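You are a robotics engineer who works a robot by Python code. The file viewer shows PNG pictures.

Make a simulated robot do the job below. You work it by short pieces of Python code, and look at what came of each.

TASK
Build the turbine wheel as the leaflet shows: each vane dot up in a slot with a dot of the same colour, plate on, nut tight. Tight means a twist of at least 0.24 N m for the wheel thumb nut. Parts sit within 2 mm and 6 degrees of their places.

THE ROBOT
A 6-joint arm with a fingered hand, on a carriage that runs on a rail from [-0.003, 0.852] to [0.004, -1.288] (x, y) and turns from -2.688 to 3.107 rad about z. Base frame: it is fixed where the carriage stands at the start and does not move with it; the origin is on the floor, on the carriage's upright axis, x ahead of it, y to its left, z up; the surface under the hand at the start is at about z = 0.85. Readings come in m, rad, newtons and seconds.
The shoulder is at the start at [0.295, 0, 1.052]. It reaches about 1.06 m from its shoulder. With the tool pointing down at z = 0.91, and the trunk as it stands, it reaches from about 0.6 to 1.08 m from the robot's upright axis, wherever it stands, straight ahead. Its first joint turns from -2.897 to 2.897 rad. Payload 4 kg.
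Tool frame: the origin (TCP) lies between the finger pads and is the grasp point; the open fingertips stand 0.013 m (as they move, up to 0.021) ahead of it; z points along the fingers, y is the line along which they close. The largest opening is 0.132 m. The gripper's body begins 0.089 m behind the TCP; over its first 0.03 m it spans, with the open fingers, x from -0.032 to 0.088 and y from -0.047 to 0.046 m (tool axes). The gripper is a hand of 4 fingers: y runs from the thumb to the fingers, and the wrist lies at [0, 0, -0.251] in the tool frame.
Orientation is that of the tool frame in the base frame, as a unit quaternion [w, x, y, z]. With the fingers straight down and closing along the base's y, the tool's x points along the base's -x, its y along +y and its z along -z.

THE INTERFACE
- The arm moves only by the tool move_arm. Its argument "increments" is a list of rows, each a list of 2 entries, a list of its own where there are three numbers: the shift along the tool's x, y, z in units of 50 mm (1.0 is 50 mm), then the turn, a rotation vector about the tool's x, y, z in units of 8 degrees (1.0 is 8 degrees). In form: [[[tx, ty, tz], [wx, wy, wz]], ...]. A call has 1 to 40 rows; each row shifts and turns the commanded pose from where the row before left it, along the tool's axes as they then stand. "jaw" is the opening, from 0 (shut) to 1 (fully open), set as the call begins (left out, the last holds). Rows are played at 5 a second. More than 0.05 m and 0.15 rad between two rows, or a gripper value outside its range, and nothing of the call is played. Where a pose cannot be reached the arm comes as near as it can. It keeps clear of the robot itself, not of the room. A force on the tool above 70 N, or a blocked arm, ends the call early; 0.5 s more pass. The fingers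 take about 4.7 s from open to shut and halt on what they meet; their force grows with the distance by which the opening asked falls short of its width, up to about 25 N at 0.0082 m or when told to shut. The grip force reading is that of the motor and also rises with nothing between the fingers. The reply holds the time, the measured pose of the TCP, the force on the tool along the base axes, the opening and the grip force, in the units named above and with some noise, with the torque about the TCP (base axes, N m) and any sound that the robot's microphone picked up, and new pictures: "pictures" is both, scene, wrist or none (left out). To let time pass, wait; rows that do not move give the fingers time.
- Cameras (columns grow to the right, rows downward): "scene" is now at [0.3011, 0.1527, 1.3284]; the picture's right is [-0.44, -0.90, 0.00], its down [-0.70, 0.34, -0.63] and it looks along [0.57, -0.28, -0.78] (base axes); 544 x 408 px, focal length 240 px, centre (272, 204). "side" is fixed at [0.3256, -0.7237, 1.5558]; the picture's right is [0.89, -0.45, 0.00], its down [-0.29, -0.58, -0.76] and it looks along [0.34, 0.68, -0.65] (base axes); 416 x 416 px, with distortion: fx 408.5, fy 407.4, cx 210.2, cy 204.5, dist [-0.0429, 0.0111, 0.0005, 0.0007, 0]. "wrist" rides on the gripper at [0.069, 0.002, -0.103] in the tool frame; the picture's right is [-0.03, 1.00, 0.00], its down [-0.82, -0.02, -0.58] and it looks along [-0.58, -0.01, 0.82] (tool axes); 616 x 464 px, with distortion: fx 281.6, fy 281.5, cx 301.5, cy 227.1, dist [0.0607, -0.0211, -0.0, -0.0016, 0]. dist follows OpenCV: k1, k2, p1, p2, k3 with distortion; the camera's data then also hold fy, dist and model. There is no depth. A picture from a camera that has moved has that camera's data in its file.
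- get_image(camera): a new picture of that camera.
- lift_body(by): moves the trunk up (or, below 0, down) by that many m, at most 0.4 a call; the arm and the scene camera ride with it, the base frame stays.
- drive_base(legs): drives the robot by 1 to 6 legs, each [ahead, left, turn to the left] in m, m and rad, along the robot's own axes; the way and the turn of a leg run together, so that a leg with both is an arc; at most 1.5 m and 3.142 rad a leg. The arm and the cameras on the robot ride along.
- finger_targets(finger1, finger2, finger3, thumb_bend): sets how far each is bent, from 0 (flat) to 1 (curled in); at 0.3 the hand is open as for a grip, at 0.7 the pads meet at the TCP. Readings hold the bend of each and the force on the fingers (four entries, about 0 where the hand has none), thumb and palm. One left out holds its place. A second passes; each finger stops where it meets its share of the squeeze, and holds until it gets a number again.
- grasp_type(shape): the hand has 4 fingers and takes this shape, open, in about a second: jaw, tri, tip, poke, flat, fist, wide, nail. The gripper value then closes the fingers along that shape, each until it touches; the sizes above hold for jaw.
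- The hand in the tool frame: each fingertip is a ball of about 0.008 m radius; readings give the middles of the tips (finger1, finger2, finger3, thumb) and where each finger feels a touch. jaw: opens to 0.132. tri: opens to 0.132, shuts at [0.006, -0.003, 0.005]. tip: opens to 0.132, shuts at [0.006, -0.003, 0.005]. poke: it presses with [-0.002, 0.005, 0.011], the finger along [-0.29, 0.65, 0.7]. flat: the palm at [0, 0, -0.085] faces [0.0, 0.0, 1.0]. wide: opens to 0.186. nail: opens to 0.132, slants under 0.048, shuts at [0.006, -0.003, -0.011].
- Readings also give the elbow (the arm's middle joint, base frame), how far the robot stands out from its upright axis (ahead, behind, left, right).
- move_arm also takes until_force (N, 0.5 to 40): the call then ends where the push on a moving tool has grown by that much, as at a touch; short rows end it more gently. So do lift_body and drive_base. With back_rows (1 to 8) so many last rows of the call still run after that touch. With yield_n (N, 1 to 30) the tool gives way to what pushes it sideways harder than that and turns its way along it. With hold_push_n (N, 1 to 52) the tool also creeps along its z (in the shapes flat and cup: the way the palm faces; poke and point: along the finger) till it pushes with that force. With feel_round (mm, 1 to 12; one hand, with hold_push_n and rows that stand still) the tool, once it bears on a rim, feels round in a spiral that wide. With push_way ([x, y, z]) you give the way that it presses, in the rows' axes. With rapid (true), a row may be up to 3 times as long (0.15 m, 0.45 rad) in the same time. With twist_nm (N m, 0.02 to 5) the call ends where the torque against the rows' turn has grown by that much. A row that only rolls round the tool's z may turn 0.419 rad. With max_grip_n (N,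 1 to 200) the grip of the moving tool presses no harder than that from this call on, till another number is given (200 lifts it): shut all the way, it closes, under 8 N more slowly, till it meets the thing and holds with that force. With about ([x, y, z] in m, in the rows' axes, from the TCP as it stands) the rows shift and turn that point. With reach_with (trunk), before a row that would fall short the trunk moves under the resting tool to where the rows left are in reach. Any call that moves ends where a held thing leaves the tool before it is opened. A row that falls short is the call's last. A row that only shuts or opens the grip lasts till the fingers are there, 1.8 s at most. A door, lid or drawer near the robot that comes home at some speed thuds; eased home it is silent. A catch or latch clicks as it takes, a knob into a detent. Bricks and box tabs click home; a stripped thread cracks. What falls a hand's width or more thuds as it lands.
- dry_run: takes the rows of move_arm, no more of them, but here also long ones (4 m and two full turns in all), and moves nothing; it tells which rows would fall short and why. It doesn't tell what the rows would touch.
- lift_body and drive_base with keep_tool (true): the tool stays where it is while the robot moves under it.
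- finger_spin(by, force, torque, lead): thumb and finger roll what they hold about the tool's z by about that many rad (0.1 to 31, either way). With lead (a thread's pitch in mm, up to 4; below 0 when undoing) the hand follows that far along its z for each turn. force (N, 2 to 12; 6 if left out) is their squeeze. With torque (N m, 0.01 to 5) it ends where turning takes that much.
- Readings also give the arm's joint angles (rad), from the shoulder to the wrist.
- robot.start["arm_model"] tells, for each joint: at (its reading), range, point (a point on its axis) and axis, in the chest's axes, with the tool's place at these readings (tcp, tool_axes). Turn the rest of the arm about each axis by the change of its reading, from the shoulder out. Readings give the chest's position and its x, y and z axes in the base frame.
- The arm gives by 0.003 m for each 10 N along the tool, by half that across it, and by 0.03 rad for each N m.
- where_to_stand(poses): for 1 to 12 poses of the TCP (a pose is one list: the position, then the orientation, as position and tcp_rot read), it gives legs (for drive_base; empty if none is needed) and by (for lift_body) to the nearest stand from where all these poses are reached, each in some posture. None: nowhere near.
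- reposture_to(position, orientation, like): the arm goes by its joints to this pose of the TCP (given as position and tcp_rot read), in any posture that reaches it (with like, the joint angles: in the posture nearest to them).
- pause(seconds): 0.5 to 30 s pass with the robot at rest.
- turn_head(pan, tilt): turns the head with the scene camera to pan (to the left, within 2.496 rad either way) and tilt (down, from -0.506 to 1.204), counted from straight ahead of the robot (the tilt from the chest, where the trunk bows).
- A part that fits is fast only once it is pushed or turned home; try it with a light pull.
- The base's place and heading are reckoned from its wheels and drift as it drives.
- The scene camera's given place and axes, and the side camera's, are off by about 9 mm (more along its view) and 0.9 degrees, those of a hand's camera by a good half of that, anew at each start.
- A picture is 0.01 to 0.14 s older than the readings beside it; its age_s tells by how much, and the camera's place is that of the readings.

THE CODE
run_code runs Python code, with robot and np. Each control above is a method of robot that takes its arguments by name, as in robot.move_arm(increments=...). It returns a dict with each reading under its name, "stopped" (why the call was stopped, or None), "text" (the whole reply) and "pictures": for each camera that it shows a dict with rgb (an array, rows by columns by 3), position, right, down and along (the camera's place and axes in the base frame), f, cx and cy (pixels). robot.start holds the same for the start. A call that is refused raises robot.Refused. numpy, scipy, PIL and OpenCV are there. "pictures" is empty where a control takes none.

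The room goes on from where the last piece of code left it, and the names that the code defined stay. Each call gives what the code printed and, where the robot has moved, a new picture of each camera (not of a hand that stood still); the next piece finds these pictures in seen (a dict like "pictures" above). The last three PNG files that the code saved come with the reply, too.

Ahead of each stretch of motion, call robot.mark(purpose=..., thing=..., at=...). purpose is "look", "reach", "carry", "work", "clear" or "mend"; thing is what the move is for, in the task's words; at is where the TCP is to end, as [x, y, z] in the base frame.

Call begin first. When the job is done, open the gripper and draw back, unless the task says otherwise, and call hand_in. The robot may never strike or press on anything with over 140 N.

Request:
begin()

```text
The code runs in /workdir/runs/start0.
clock: 0.0
position: [0.5367, 0.1938, 1.1939]
tcp_rot: [0.0, 0.0, 1.0, 0.0]
contact_force: [0.1, -0.6, -0.5]
ft_torque: [-0.01, 0.02, 0.0]
opening: 0.1315
grip_force: 0.1
shape: jaw
bend: [0.3, 0.3, 0.3, 0.3]
finger forces: [0.0, 0.1, 0.0, 0.1, 0.0, 0.1]
fingertips: [[0.0177, 0.0743, 0.0049], [-0.0185, 0.0746, 0.0053], [-0.0177, -0.0736, 0.0044], [0.0179, -0.0745, 0.0045]]
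joint angles: [-0.674, -0.253, 0.0, 2.002, 0.0, 1.393, -0.897]
elbow: [0.2421, -0.043, 1.475]
trunk travel left (down, up): [-0.367, 0.261]
robot x, y, heading: [0.0011, -0.0011, 0.001]
stands out: [0.592, 0.3, 1.082, 1.519]
chest position: [0.2944, 0.0004, 1.0515]
chest axes: [[1.0, 0.0, 0.0], [0.0, 1.0, 0.0], [0.0, 0.0, 1.0]]
head pan, tilt: [-0.457, 0.887]
at 0 s; pictures: scene, wrist, side
```

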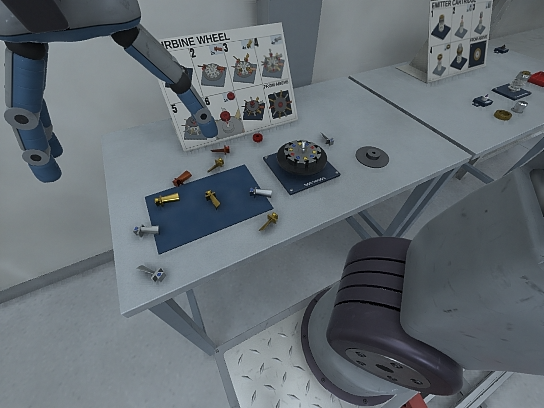

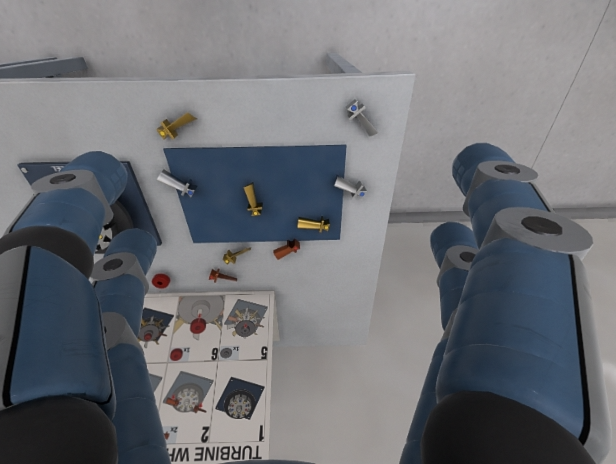

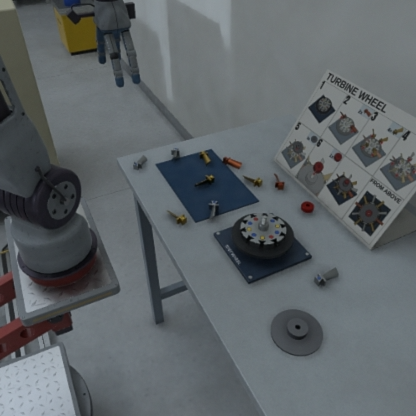

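```python
import cv2, os, json
from PIL import Image
S=robot.start
print(S.keys())
for k,v in S['pictures'].items():
    print(k,{a:(b if a!='rgb' else b.shape) for a,b in v.items()})
print(S['arm_model'])
def save(img,name,box=None,s=3):
    if box is not None:
        x0,y0,x1,y1=box; img=img[y0:y1,x0:x1]
    im=cv2.resize(np.ascontiguousarray(img),None,fx=s,fy=s,interpolation=cv2.INTER_CUBIC)
    Image.fromarray(im).save(name)
P=S['pictures']
save(P['side']['rgb'],'a.png',(266,60,416,260),6)
save(P['scene']['rgb'],'b.png',(120,10,400,290),4)
save(P['wrist']['rgb'],'c.png',(100,80,400,464),3)
```

```text
dict_keys(['stopped', 'text', 'clock', 'position', 'tcp_rot', 'contact_force', 'ft_torque', 'opening', 'grip_force', 'shape', 'bend', 'finger forces', 'fingertips', 'joint angles', 'elbow', 'trunk travel left (down, up)', 'robot x, y, heading', 'stands out', 'chest position', 'chest axes', 'head pan, tilt', 'pictures', 'arm_model'])
scene {'position': array([0.3011, 0.1527, 1.3284]), 'right': array([-0.442, -0.897,  0.   ]), 'down': array([-0.6952,  0.3426, -0.6319]), 'along': array([ 0.5668, -0.2793, -0.775 ]), 'f': 240.3, 'cx': 272.0, 'cy': 204.0, 'age_s': 0.132, 'rgb': (408, 544, 3)}
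wrist {'position': array([0.4677, 0.1954, 1.2974]), 'right': array([ 2.520e-02,  9.997e-01, -1.000e-04]), 'down': array([ 0.8164, -0.0205,  0.5771]), 'along': array([ 0.5769, -0.0145, -0.8167]), 'f': 281.6, 'cx': 301.5, 'cy': 227.1, 'fy': 281.5, 'dist': array([ 0.0607, -0.0211, -0.    , -0.0016,  0.    ]), 'model': 'radial', 'age_s': 0.122, 'rgb': (464, 616, 3)}
side {'position': array([ 0.3256, -0.7237,  1.5558]), 'right': array([ 0.8945, -0.4471,  0.    ]), 'down': array([-0.2902, -0.5805, -0.7608]), 'along': array([ 0.3402,  0.6806, -0.6489]), 'f': 408.5, 'cx': 210.2, 'cy': 204.5, 'fy': 407.4, 'dist': array([-0.0429,  0.0111,  0.0005,  0.0007,  0.    ]), 'model': 'radial', 'age_s': 0.127, 'rgb': (416, 416, 3)}
{'at': [-0.67387, -0.25307, 0.0, 2.00137, -0.00017, 1.39347, -0.89692], 'range': [[-2.86234, 2.86234], [-1.46608, 2.05949], [0.0, 0.0], [0.03491, 2.56563], [-2.86234, 2.86234], [-2.00713, 2.00713], [-3.00197, 3.00197]], 'point': [[0.0, 0.0, -0.1625], [0.0, 0.0, 0.0], [-0.0249, -0.0199, 0.1231], [-0.0527, -0.042, 0.4205], [0.0454, 0.0363, 0.4387], [0.2421, 0.1933, 0.3936], [0.2421, 0.1933, 0.3236]], 'axis': [[0.0, 0.0, -1.0], [-0.624, 0.7814, 0.0], [0.0, 0.0, 0.0], [-0.624, 0.7814, 0.0], [0.7692, 0.6142, -0.1766], [-0.624, 0.7814, -0.0001], [-0.0001, -0.0002, -1.0]], 'slides': [False, False, False, False, False, False, False], 'tcp': [0.2421, 0.1933, 0.1422], 'tool_axes': [[-1.0, -0.0001, 0.0001], [-0.0001, 1.0, -0.0002], [-0.0001, -0.0002, -1.0]]}
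at 0 s; pictures: a.png, b.png, c.png
```

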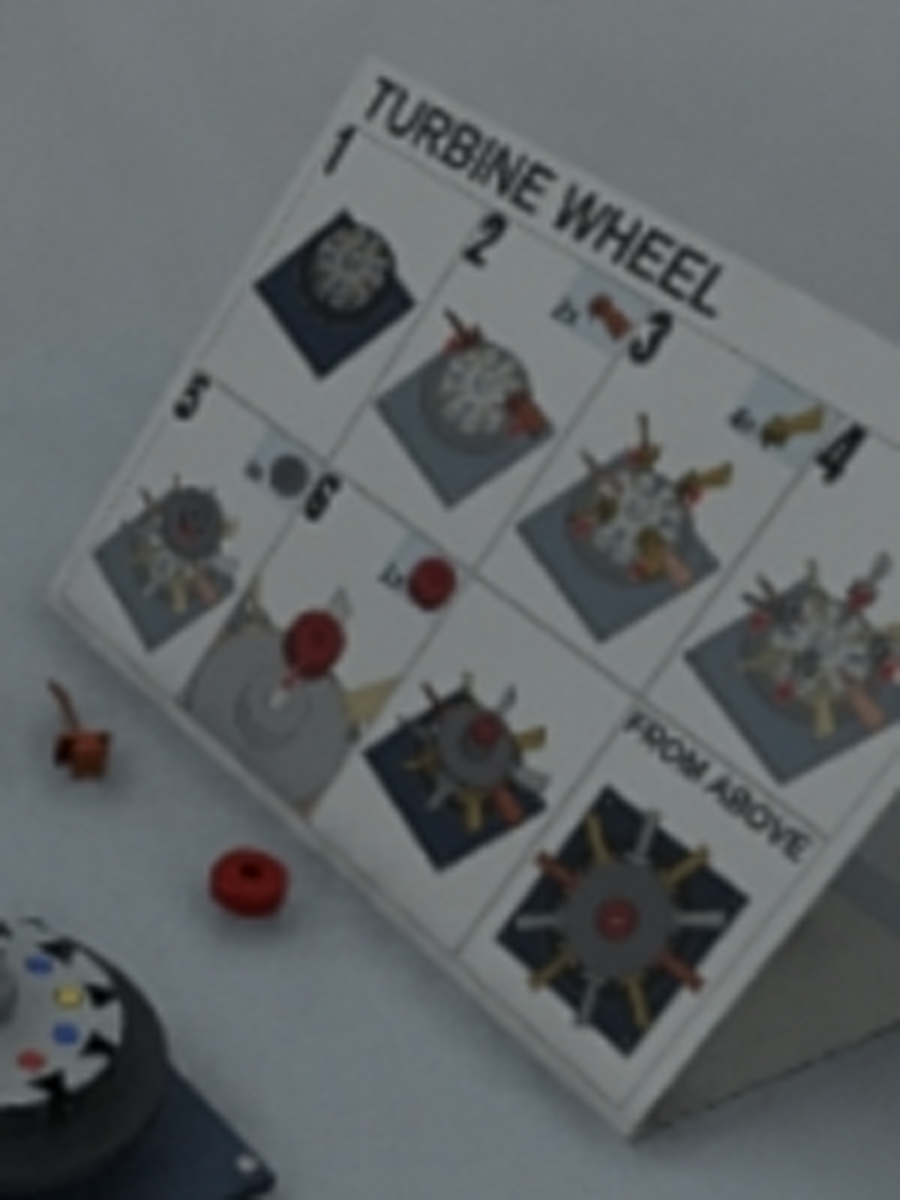

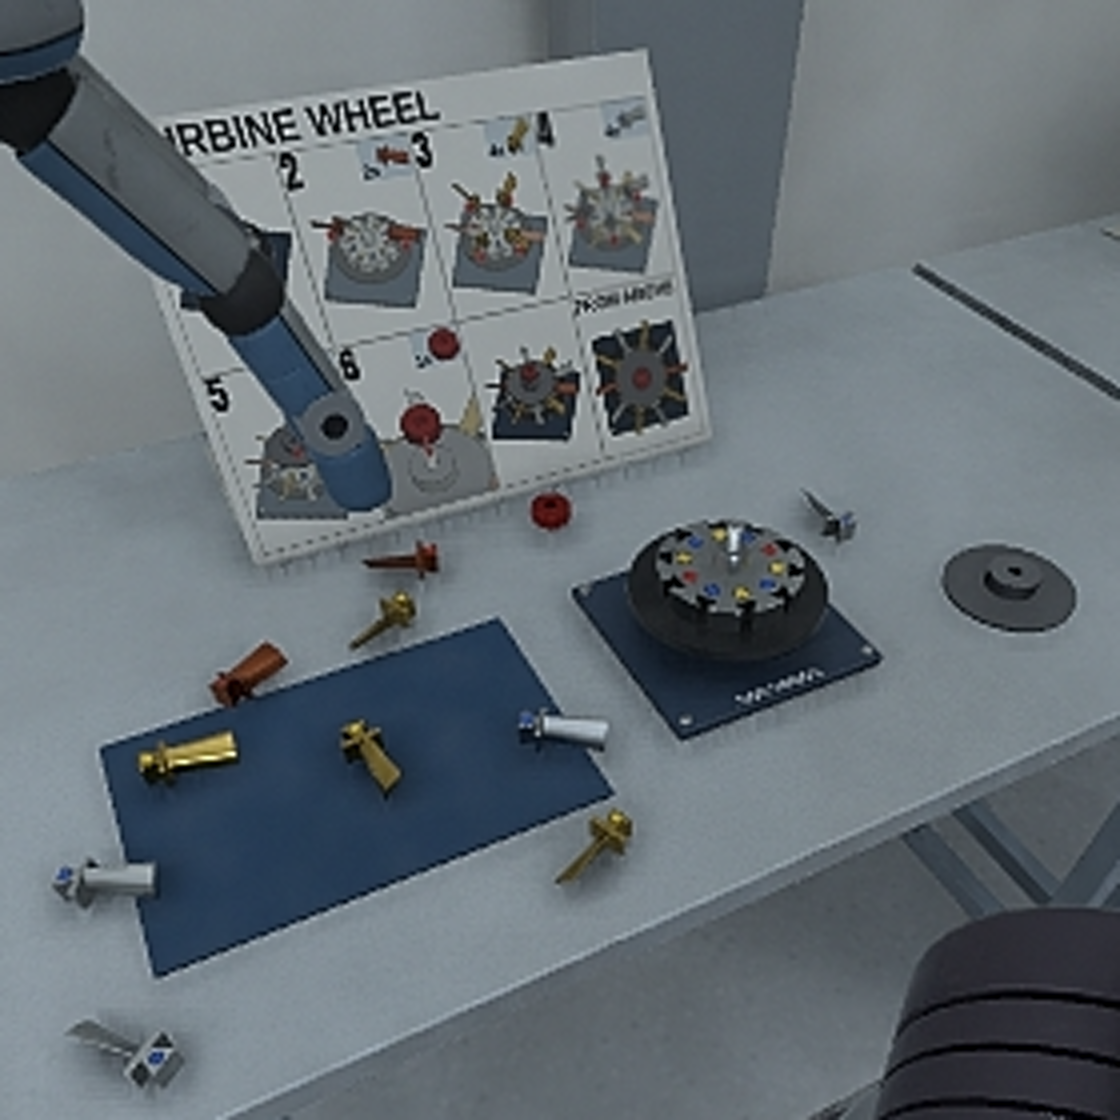

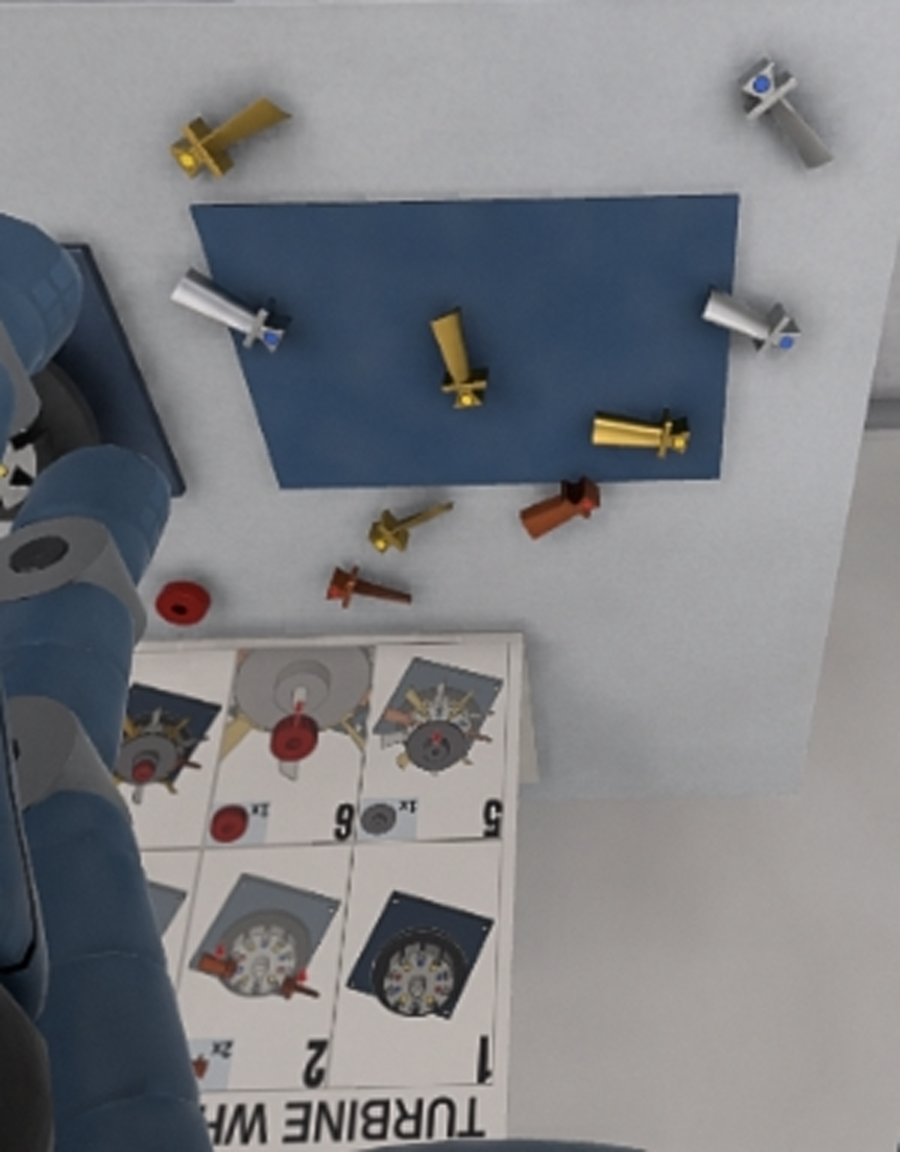

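```python
import time
from scipy.spatial.transform import Rotation as Rot
def avg(cam,n=8):
    ims=[];c=None
    for i in range(n):
        r=robot.get_image(camera=cam); c=r['pictures'][cam]; ims.append(c['rgb'].astype(np.float32))
    c=dict(c); c['rgb']=np.clip(np.mean(ims,0)+.5,0,255).astype(np.uint8); c['flt']=np.mean(ims,0); c['r']={k:v for k,v in r.items() if k!='pictures'}
    return c
t=time.time()
A0={k:avg(k) for k in ['scene','side','wrist']}
print(time.time()-t, A0['wrist']['r'])
def KD(c):
    K=np.array([[c['f'],0,c['cx']],[0,c.get('fy',c['f']),c['cy']],[0,0,1.]]); D=np.array(c.get('dist',np.zeros(5)),float); return K,D
def CR(c): return np.array([c['right'],c['down'],c['along']]).T
def ray(c,uv):
    K,D=KD(c); p=cv2.undistortPoints(np.array(uv,float).reshape(-1,1,2),K,D).reshape(-1,2)
    d=np.c_[p,np.ones(len(p))]@CR(c).T; return d/np.linalg.norm(d,axis=1)[:,None]
def bp(c,uv,z):
    d=ray(c,uv); t=(z-c['position'][2])/d[:,2]; return np.squeeze(c['position']+d*t[:,None])
def proj(c,X):
    K,D=KD(c); X=np.array(X,float).reshape(-1,3); Xc=(X-c['position'])@CR(c)
    return np.squeeze(cv2.projectPoints(Xc,np.zeros(3),np.zeros(3),K,D)[0].reshape(-1,2))
def gam(img,g=0.7): return (255*(img/255.)**g).astype(np.uint8)
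save(gam(A0['side']['flt']),'a.png',(120,130,350,370),5)
save(gam(A0['scene']['flt']),'b.png',(240,120,400,210),8)
save(A0['wrist']['rgb'],'c.png',(140,90,390,300),5)
```

```text
9.847557067871094 {'stopped': None, 'text': 'taken', 'taken': ''}
at 0 s; pictures: a.png, b.png, c.png
```

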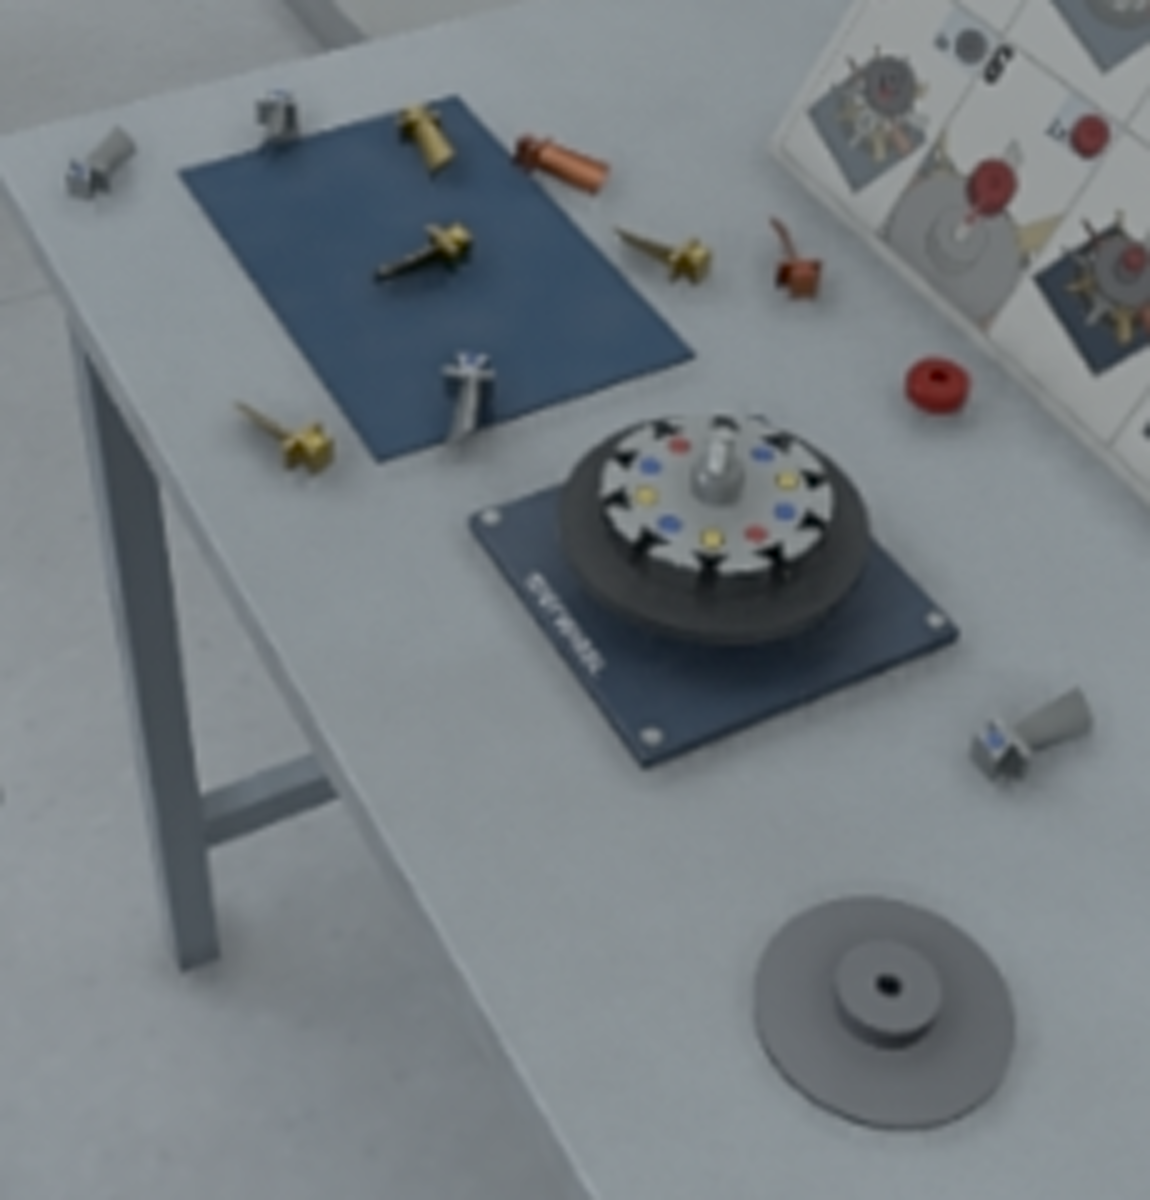

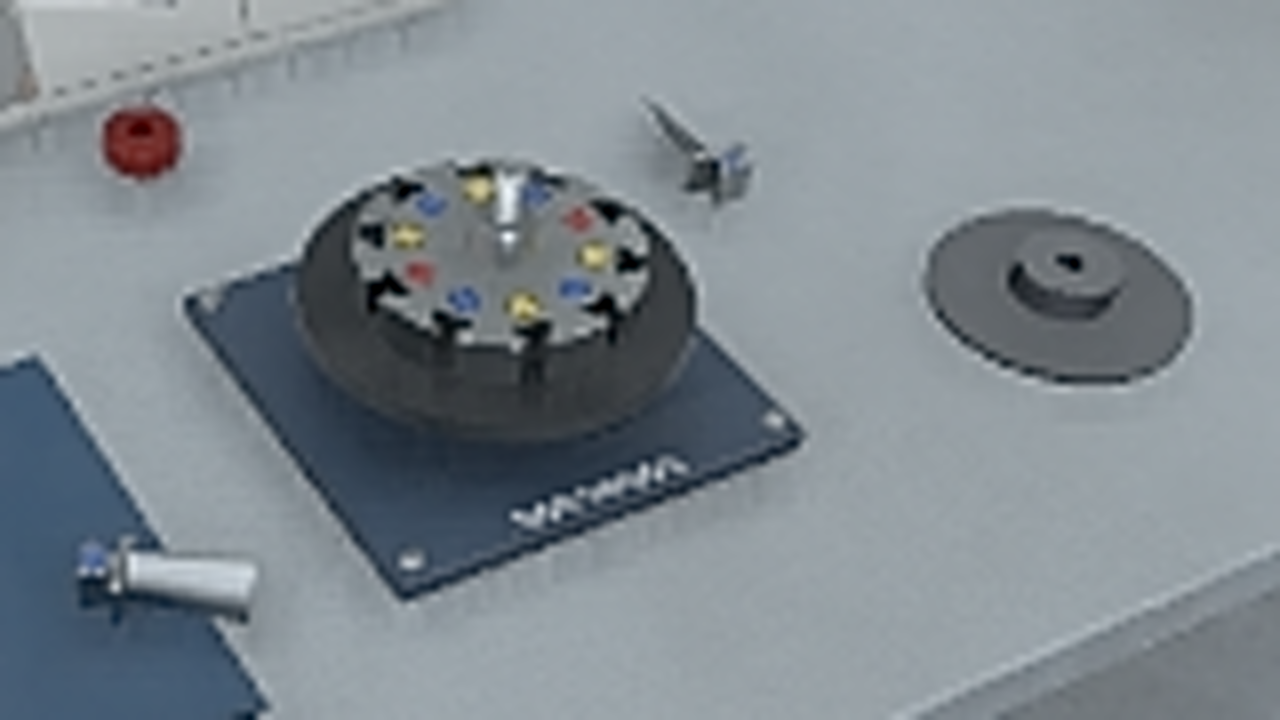

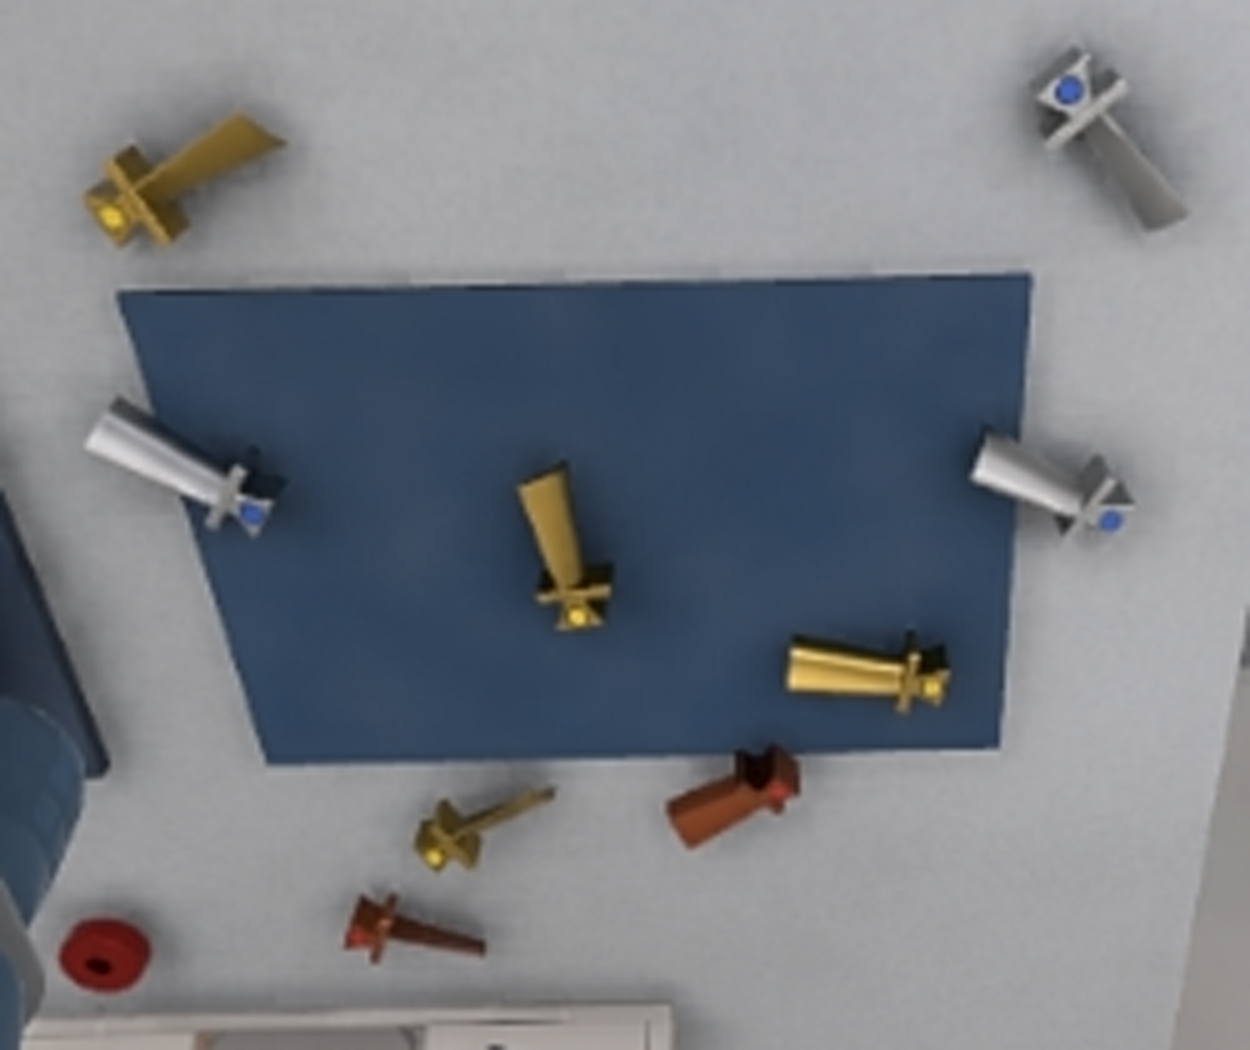

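```python
def tri(obs):
    A=np.zeros((3,3));b=np.zeros(3)
    for c,uv in obs:
        d=ray(c,uv)[0]; M=np.eye(3)-np.outer(d,d); A+=M; b+=M@c['position']
    X=np.linalg.solve(A,b); return X,[np.round(proj(c,X)-np.array(uv),1) for c,uv in obs]
np.set_printoptions(precision=4,suppress=True,linewidth=160)
def un(p,box,s): return ((p[0]+.5)/s-.5+box[0],(p[1]+.5)/s-.5+box[1])
W=lambda x,y:(A0['wrist'],un((x,y),(140,90),5))
SD=lambda x,y:(A0['side'],un((x,y),(120,130),5))
SC=lambda x,y:(A0['scene'],un((x,y),(120,10),4))
SC8=lambda x,y:(A0['scene'],un((x,y),(240,120),8))
pts0={'m1':[W(118,292),SD(380,462),SC(614,794)],
'm2':[W(1031,273),SD(178,173),SC(157,977)],
'm3':[W(999,747),SD(457,95),SC(99,747)],
'm4':[W(267,765),SD(696,355),SC(499,618)],
'b1':[W(1069,90),SD(80,170),SC(156,1057)],
'b2':[W(1110,520),SC(65,877)],
'b3':[W(251,513),SD(470,360),SC(526,718)],
'y1':[W(111,216),SD(314,437),SC(617,821)],
'y2':[W(578,616),SD(455,233),SC(352,730)],
'y4':[W(435,857),SD(697,251),SC(402,600)],
'nut':[W(98,965),SD(939,376),SC8(140,130)],
'b4':[SD(993,738),SC8(735,158)],
'plate':[SD(888,985),SC8(1070,262)],
's1':[SD(490,516),SC8(411,560)],'s2':[SD(651,736),SC8(776,420)],
'hr1':[SD(679,446),SC8(420,272)],'hb1':[SD(650,467),SC8(464,299)],'hy1':[SD(646,496),SC8(523,305)],'hb2':[SD(670,524),SC8(575,288)],'hy2':[SD(712,539),SC8(595,256)],'hr2':[SD(756,534),SC8(579,219)],
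'stud':[SD(722,432),SC8(511,180)]}
for k,v in pts0.items(): print(k,*tri(v))
```

```text
m1 [ 0.631  -0.0239  0.8496] [array([5.2, 4.6]), array([-1. , -0.9]), array([3.9, 0.9])]
m2 [0.63   0.2637 0.8481] [array([0.3, 3.9]), array([-0.9, -0.3]), array([1.6, 1.5])]
m3 [0.8223 0.2669 0.8464] [array([1.8, 1.8]), array([-0.4, -0.1]), array([2.1, 0.6])]
m4 [ 0.8211 -0.0233  0.8489] [array([4.5, 1.4]), array([-0.5, -0.7]), array([ 3.5, -0. ])]
b1 [0.5713 0.2675 0.8671] [array([-0.1,  4.9]), array([-0.9, -0.5]), array([1.7, 1.9])]
b2 [0.6919 0.2897 0.888 ] [array([ 1. , -0.2]), array([ 0.7, -0.3])]
b3 [0.6988 0.0065 0.8694] [array([4.4, 3. ]), array([-0.6, -0.9]), array([3.6, 0.8])]
y1 [ 0.6012 -0.01    0.867 ] [array([5.3, 4.5]), array([-1.1, -0.7]), array([3.7, 0.5])]
y2 [0.7423 0.1109 0.8674] [array([3.5, 2. ]), array([-0.5, -0.5]), array([3.2, 0.3])]
y4 [0.8588 0.0391 0.8628] [array([3.8, 0.9]), array([-0.6, -0.2]), array([ 2.8, -0.5])]
nut [ 0.9149 -0.1097  0.8642] [array([5.8, 0.8]), array([-0.7, -0.8]), array([ 3.9, -0.5])]
b4 [ 0.801  -0.3114  0.8534] [array([ 1.2, -1.7]), array([0.7, 1.2])]
plate [ 0.6895 -0.3916  0.8504] [array([ 2.1, -2.4]), array([1.1, 1.7])]
s1 [ 0.6673 -0.0866  0.8516] [array([ 1.1, -1.3]), array([0.8, 1.3])]
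s2 [ 0.6701 -0.2391  0.8483] [array([ 1.6, -1.8]), array([1. , 1.5])]
hr1 [ 0.7451 -0.1296  0.9016] [array([ 0.9, -1.3]), array([0.6, 1.1])]
hb1 [ 0.7256 -0.1359  0.9017] [array([ 1. , -1.4]), array([0.7, 1.2])]
hy1 [ 0.7138 -0.1522  0.9018] [array([ 1. , -1.4]), array([0.7, 1.3])]
hb2 [ 0.7141 -0.1729  0.9015] [array([ 1. , -1.4]), array([0.7, 1.2])]
hy2 [ 0.7266 -0.189   0.9006] [array([ 1. , -1.4]), array([0.7, 1.2])]
hr2 [ 0.7464 -0.195   0.9006] [array([ 1. , -1.4]), array([0.7, 1.2])]
stud [ 0.7447 -0.1605  0.9327] [array([ 0.2, -0.4]), array([0.2, 0.3])]
at 0 s; pictures: none, as the robot has not moved
```

```python
V0={'b1':((1069,90),(1166,222)),'b2':((1110,520),(980,455)),'b3':((251,513),(102,424)),'y1':((111,216),(262,129)),'y2':((578,616),(542,476)),'y3':((931,688),(790,664)),'y4':((435,857),(553,793)),'r1':((779,794),(680,828)),'r2':((358,937),(485,948))}
for k,(a,b) in V0.items():
    pa=bp(*W(*a),0.867); pb=bp(*W(*b),0.857); d=pb-pa
    print(k,pa,pb,round(np.degrees(np.arctan2(d[1],d[0])),1),round(np.hypot(*d[:2]),4))
pa=bp(*SD(993,738),0.867);pb=bp(*SD(1087,706),0.857);d=pb-pa;print('b4',pa,pb,np.degrees(np.arctan2(d[1],d[0])))
print('leaflet',bp(*W(672,1005),0.85),bp(*W(30,1017),0.85),tri([SD(775,152),SC(257,562)]),tri([(A0['side'],un((632,1140),(266,60),6)),SC(711,440)]))
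def Rdown(psi):  # psi: direction of tool -x in base
    return Rot.from_euler('z',psi).as_matrix()@np.diag([-1.,1,-1])
def q2R(q): return Rot.from_quat([q[1],q[2],q[3],q[0]]).as_matrix()
def R2q(R):
    q=Rot.from_matrix(R).as_quat(); return [q[3],q[0],q[1],q[2]]
def rows_from(poses,p0,R0):
    rows=[];p,R=np.array(p0),R0
    for p1,R1 in poses:
        rows.append([list(R.T@(np.array(p1)-p)/0.05),list(Rot.from_matrix(R.T@R1).as_rotvec()/np.radians(8))]); p,R=np.array(p1),R1
    return [[[float(x) for x in a],[float(x) for x in b]] for a,b in rows]
p0=np.array(S['position']);R0=q2R(S['tcp_rot'])
for nm,p,psi in [('y1',(0.59,0.005,0.865),-60),('y1',(0.60,-0.01,0.865),-60),('b1',(0.58,0.28,0.865),40),('r2',(0.9,0.02,0.865),70),('plate',(0.69,-0.39,0.865),0)]:
    r=robot.dry_run(increments=rows_from([(p,Rdown(np.radians(psi)))],p0,R0)); print(nm,r['text'])
```

```text
b1 [0.5647 0.2672 0.867 ] [0.6059 0.302  0.857 ] 40.2 0.0539
b2 [0.7037 0.293  0.867 ] [0.6828 0.2484 0.857 ] -115.1 0.0493
b3 [ 0.6941 -0.0005  0.867 ] [ 0.6653 -0.0453  0.857 ] -122.8 0.0532
y1 [ 0.5945 -0.0157  0.867 ] [0.5729 0.0313 0.857 ] 114.7 0.0517
y2 [0.7381 0.1051 0.867 ] [0.6871 0.0976 0.857 ] -171.6 0.0515
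y3 [0.7731 0.2332 0.867 ] [0.7677 0.1805 0.857 ] -95.8 0.053
y4 [0.8523 0.0335 0.867 ] [0.8283 0.0829 0.857 ] 115.9 0.0549
r1 [0.823  0.1744 0.867 ] [0.8482 0.1326 0.857 ] -58.9 0.0489
r2 [ 0.8964 -0.0066  0.867 ] [0.9148 0.0422 0.857 ] 69.3 0.0522
b4 [ 0.7867 -0.3219  0.867 ] [ 0.8422 -0.3203  0.857 ] 1.6034641938570284
leaflet [0.9613 0.1197 0.85  ] [ 0.9585 -0.1715  0.85  ] (array([0.9781, 0.1312, 0.8405]), [array([ 0.4, -0.9]), array([0.5, 0.8])]) (array([ 0.9816, -0.2892,  0.8327]), [array([ 0.6, -1. ]), array([0.3, 0.7])])
y1 would fall short: row 1 (row 1: joint 3 at its end (1 is at the shoulder); short by 0.036 m and 0.105 rad; the last pose is in reach with the trunk moved by 0.05 m; with reach_with the robot looks for a place from which the rows are in reach)
fingertips at the last pose, as now bent (base frame): [[0.646, 0.057, 0.861], [0.664, 0.026, 0.861], [0.536, -0.048, 0.861], [0.518, -0.017, 0.861]]
y1 every row is in reach
fingertips at the last pose, as now bent (base frame): [[0.656, 0.042, 0.861], [0.674, 0.011, 0.861], [0.546, -0.063, 0.861], [0.528, -0.032, 0.861]]
b1 every row is in reach
fingertips at the last pose, as now bent (base frame): [[0.519, 0.325, 0.86], [0.547, 0.348, 0.86], [0.642, 0.234, 0.86], [0.615, 0.211, 0.86]]
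r2 every row is in reach
fingertips at the last pose, as now bent (base frame): [[0.825, 0.028, 0.861], [0.837, 0.062, 0.861], [0.977, 0.011, 0.861], [0.964, -0.023, 0.861]]
plate every row is in reach
fingertips at the last pose, as now bent (base frame): [[0.673, -0.317, 0.861], [0.709, -0.317, 0.861], [0.709, -0.465, 0.861], [0.673, -0.465, 0.861]]
at 0 s; pictures: scene, wrist, side
```

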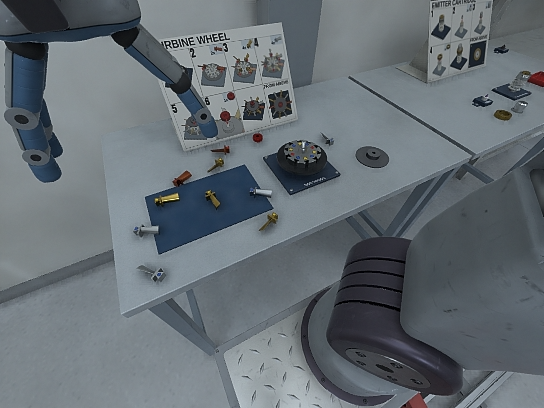

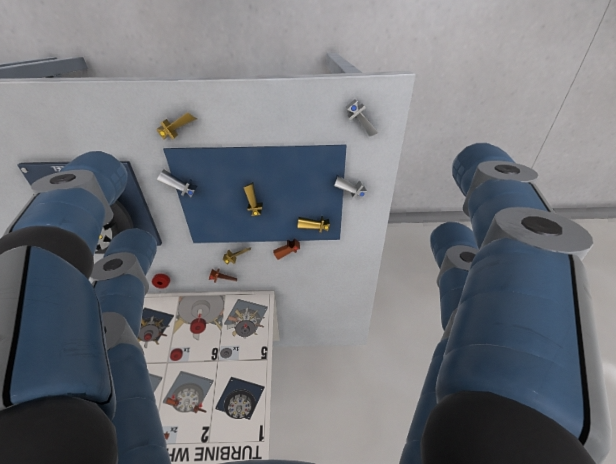

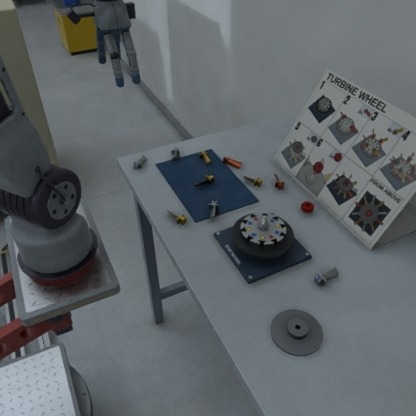

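```python
from scipy.spatial.transform import Slerp
import pickle
ST={'p':np.array(S['position']),'R':q2R(S['tcp_rot']),'last':S}
LOG=[]
def show(r,keys=('stopped','clock','position','contact_force','ft_torque','opening','grip_force','bend','finger forces','fingertips','joint angles')):
    for k in keys:
        if k in r: print(k,':',r[k])
    R=q2R(r['tcp_rot']); print('psi',round(np.degrees(np.arctan2(-R[1,0],-R[0,0])),2),'z axis',R[:,2])
def play(poses,**kw):
    r=robot.move_arm(increments=rows_from(poses,ST['p'],ST['R']),**kw)
    if r['stopped']: ST['p'],ST['R']=np.array(r['position']),q2R(r['tcp_rot'])
    else: ST['p'],ST['R']=np.array(poses[-1][0]),poses[-1][1]
    ST['last']=r; LOG.append((ST['p'].copy(),ST['R'].copy(),{k:v for k,v in r.items() if k!='pictures'})); return r
def line(p1,R1,n=None,v=0.035,w=0.12,p0=None,R0=None,ease=True):
    p0=ST['p'] if p0 is None else np.array(p0); R0=ST['R'] if R0 is None else R0; p1=np.array(p1,float)
    rv=Rot.from_matrix(R1@R0.T).as_rotvec()
    if n is None: n=int(max(2,np.ceil(1.25*max(np.linalg.norm(p1-p0)/v,np.linalg.norm(rv)/w))))
    out=[]
    for i in range(1,n+1):
        s=i/n
        if ease: s=0.5*s+0.5*(3*s*s-2*s**3)
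        out.append((p0+(p1-p0)*s,Rot.from_rotvec(rv*s).as_matrix()@R0))
    return out
VIEWS={}
def snap(name,n=5):
    c=avg('wrist',n); r=ST['last']; c['tp']=np.array(r['position']); c['tR']=q2R(r['tcp_rot']); c['read']={k:v for k,v in r.items() if k not in('pictures','arm_model')}; VIEWS[name]=c; return c
snap('start')
robot.mark(purpose='reach',thing='first red-dot vane',at=[0.832,0.165,0.862])
r=robot.grasp_type(shape='tip'); print(r['text'])
r=play(line([0.775,0.17,1.0],Rdown(np.radians(-45))),jaw=0.45); print(r['text'])
c=snap('a1')
```

```text
clock: 0.9
position: [0.5367, 0.1937, 1.1939]
tcp_rot: [0.0, 0.0, 1.0, 0.0]
contact_force: [0.2, -1.0, 0.5]
ft_torque: [0.01, -0.01, 0.02]
opening: 0.1315
grip_force: 0.1
shape: tip
bend: [0.3, 0.3, 0.3, 0.3]
finger forces: [0.0, 0.0, 0.1, 0.1, 0.0, 0.0]
fingertips: [[0.0177, 0.0743, 0.0049], [-0.0185, 0.0746, 0.0053], [-0.0177, -0.0736, 0.0044], [0.0179, -0.0745, 0.0045]]
joint angles: [-0.674, -0.253, 0.0, 2.002, 0.0, 1.393, -0.897]
elbow: [0.2421, -0.043, 1.475]
trunk travel left (down, up): [-0.367, 0.261]
robot x, y, heading: [0.0011, -0.0011, 0.001]
stands out: [0.592, 0.3, 1.082, 1.519]
chest position: [0.2944, 0.0004, 1.0515]
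chest axes: [[1.0, 0.0, 0.0], [0.0, 1.0, 0.0], [0.0, 0.0, 1.0]]
head pan, tilt: [-0.457, 0.887]
clock: 3.7
position: [0.7754, 0.1698, 1.0002]
tcp_rot: [-0.002, 0.382, 0.924, -0.001]
contact_force: [0.7, -0.8, 0.1]
ft_torque: [0.0, 0.0, -0.01]
opening: 0.0591
grip_force: 0.0
shape: tip
bend: [0.52, 0.52, 0.52, 0.52]
finger forces: [0.0, 0.0, 0.0, 0.1, 0.0, 0.1]
fingertips: [[0.0181, 0.0381, 0.0058], [-0.0183, 0.0384, 0.0045], [-0.0178, -0.0379, 0.0061], [0.0175, -0.0383, 0.0054]]
joint angles: [-0.339, 0.347, 0.0, 1.843, 0.002, 0.958, -0.452]
elbow: [0.4673, 0.0609, 1.4371]
joints allow a turn about the tool's z of: [3.316, -2.443]
trunk travel left (down, up): [-0.367, 0.261]
robot x, y, heading: [0.0011, -0.0011, 0.001]
stands out: [0.845, 0.3, 1.082, 1.519]
chest position: [0.2943, 0.0004, 1.0515]
chest axes: [[1.0, 0.0, 0.0001], [0.0, 1.0, 0.0], [-0.0001, 0.0, 1.0]]
head pan, tilt: [-0.457, 0.887]
at 4 s; pictures: scene, wrist, side
```

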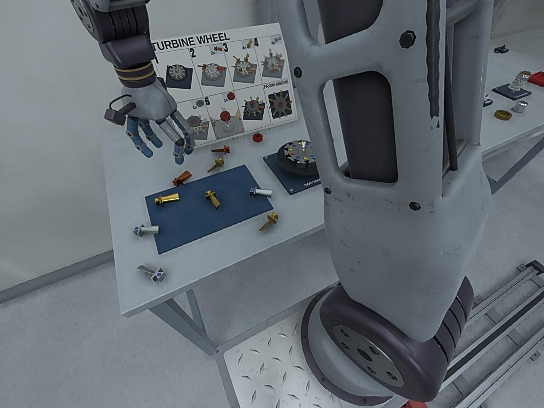

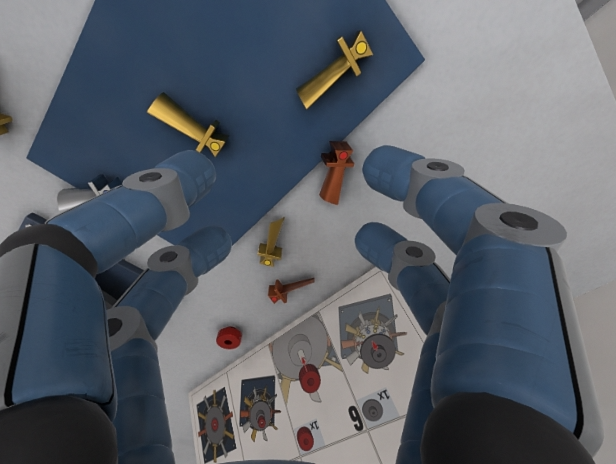

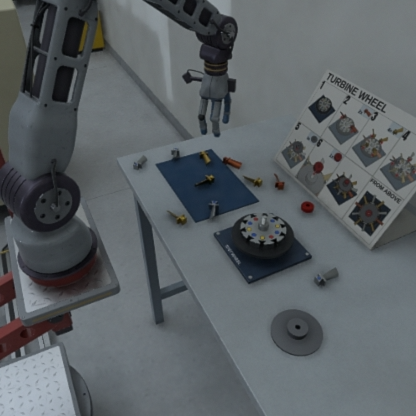

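```python
save(gam(c['flt'],.8),'a.png',(280,20,400,220),6)
save(gam(c['flt'],.8),'b.png',(130,80,330,360),4)
save(c['rgb'][::-1,::-1],'c.png',(616-420,0,616-180,200),5)
```

```text
at 4 s; pictures: a.png, b.png, c.png
```

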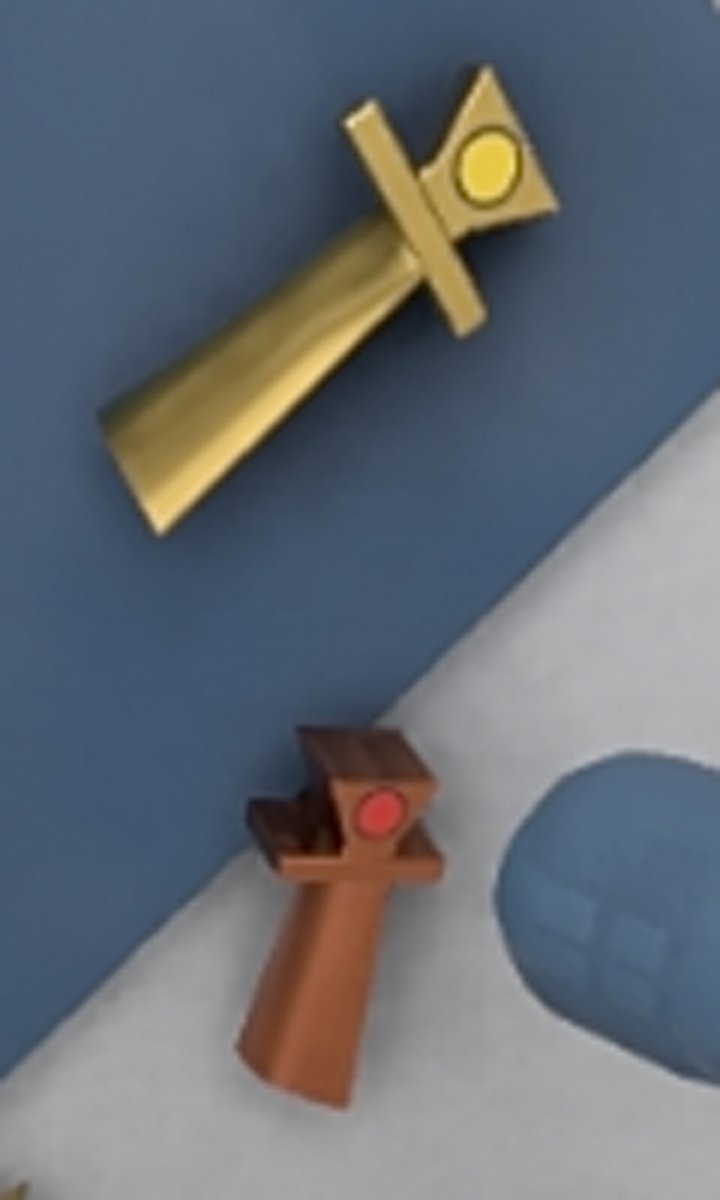

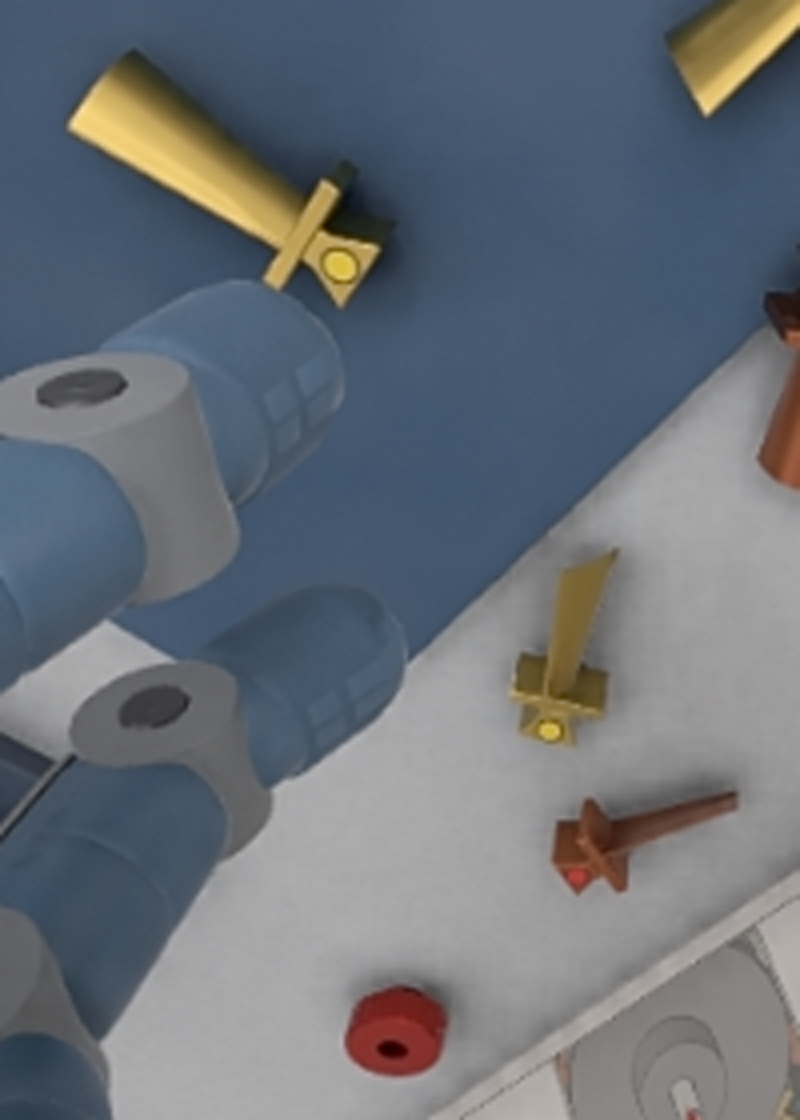

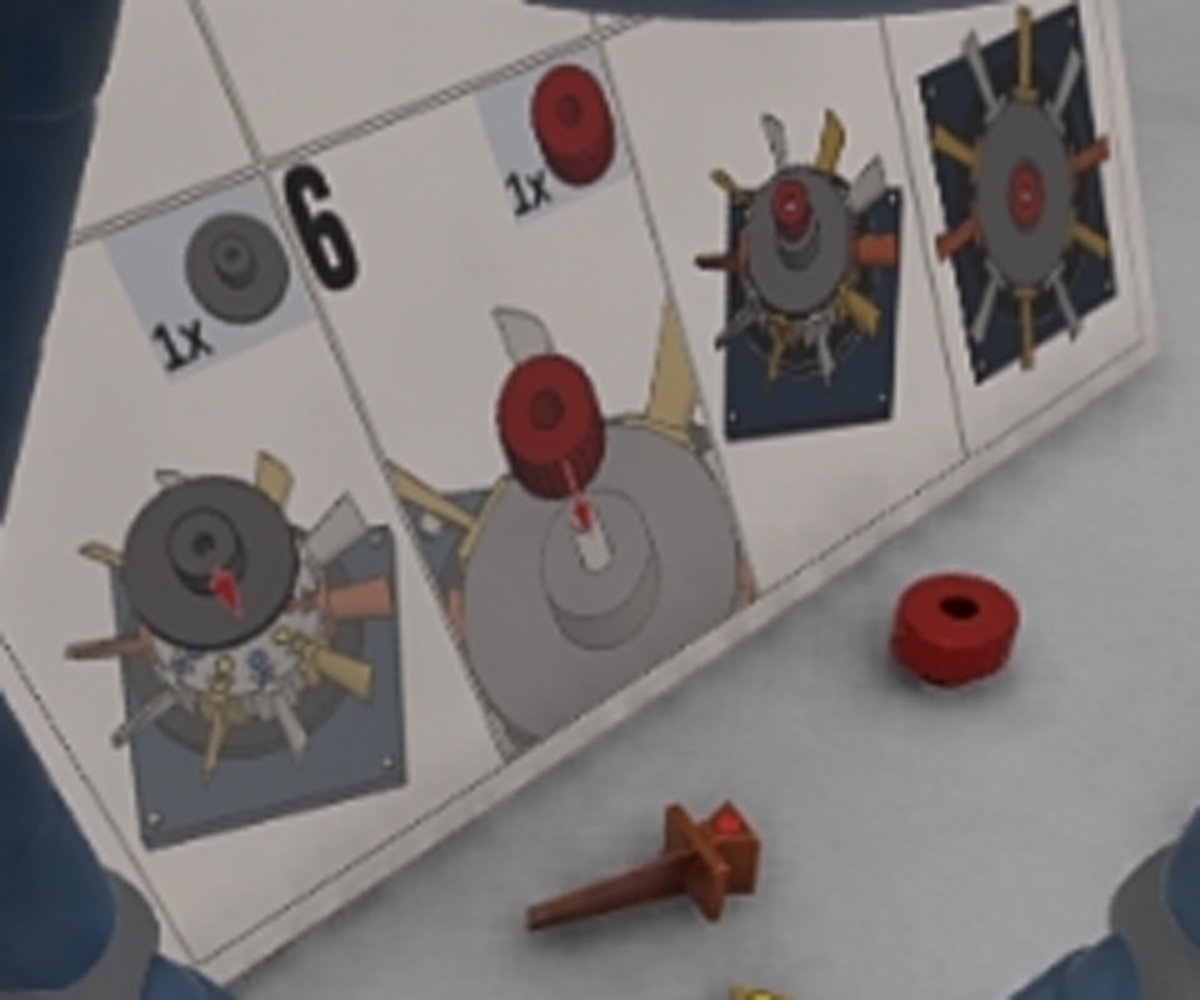

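```python
c=VIEWS['a1']
U=lambda x,y:un((x,y),(280,20),6)
q={'rb1':(489,63),'rb2':(560,209),'n1':(440,160),'n2':(472,231),'n1p':(423,171),'n2p':(455,241),'pi1':(372,97),'pi2':(488,320),'po1':(343,122),'po2':(461,339),'dot':(489,167),'t1':(98,414),'t2':(161,536)}
X={k:bp(c,U(*v),0.868) for k,v in q.items()}
o=(X['pi1']+X['pi2'])/2; ey=X['pi2']-X['pi1']; ey/=np.linalg.norm(ey); ex=np.cross(ey,[0,0,1])
for k,v in X.items(): print(k,np.round(1000*np.array([(v-o)@ex,(v-o)@ey]),1))
print(o,np.degrees(np.arctan2(ex[1],ex[0])),c['position'])
for z in (0.85,0.855):
    v=bp(c,U(98,414),z); print(z,np.round(1000*np.array([(v-o)@ex,(v-o)@ey]),1))
# red: height
for top,bot in [((332,780),(298,728)),((440,783),(402,731)),((280,857),(249,800))]:
    b=bp(c,U(*bot),0.85); best=min((np.linalg.norm(proj(c,b+[0,0,h])-U(*top)),h) for h in np.arange(0,0.03,0.0002)); print(b,best)
save(gam(c['flt'],.6),'a.png',(310,130,370,210),14)
save(gam(c['flt'],.6),'b.png',(250,210,325,310),12)
```

```text
rb1 [-12.2  -8.4]
rb2 [-12.2   8.6]
n1 [-3.3 -3.9]
n2 [-2.9  4.4]
n1p [-1.2 -4.1]
n2p [-0.8  4.1]
pi1 [  0.  -13.6]
pi2 [ 0.  13.6]
po1 [  3.9 -13.5]
po2 [ 3.6 13.4]
dot [-7.5  0.1]
t1 [44.4 -6.3]
t2 [46.2  9.9]
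[0.7653 0.2304 0.868 ] -100.14291527030166 [0.729  0.2189 1.1038]
0.85 [46.4 -4.2]
0.855 [45.9 -4.8]
[0.8035 0.1754 0.85  ] (np.float64(3.636754382602491), np.float64(0.024200000000000003))
[0.8151 0.1859 0.85  ] (np.float64(2.8898009998403236), np.float64(0.0246))
[0.8061 0.1627 0.85  ] (np.float64(3.81903588450314), np.float64(0.0238))
at 4 s; pictures: a.png, b.png
```

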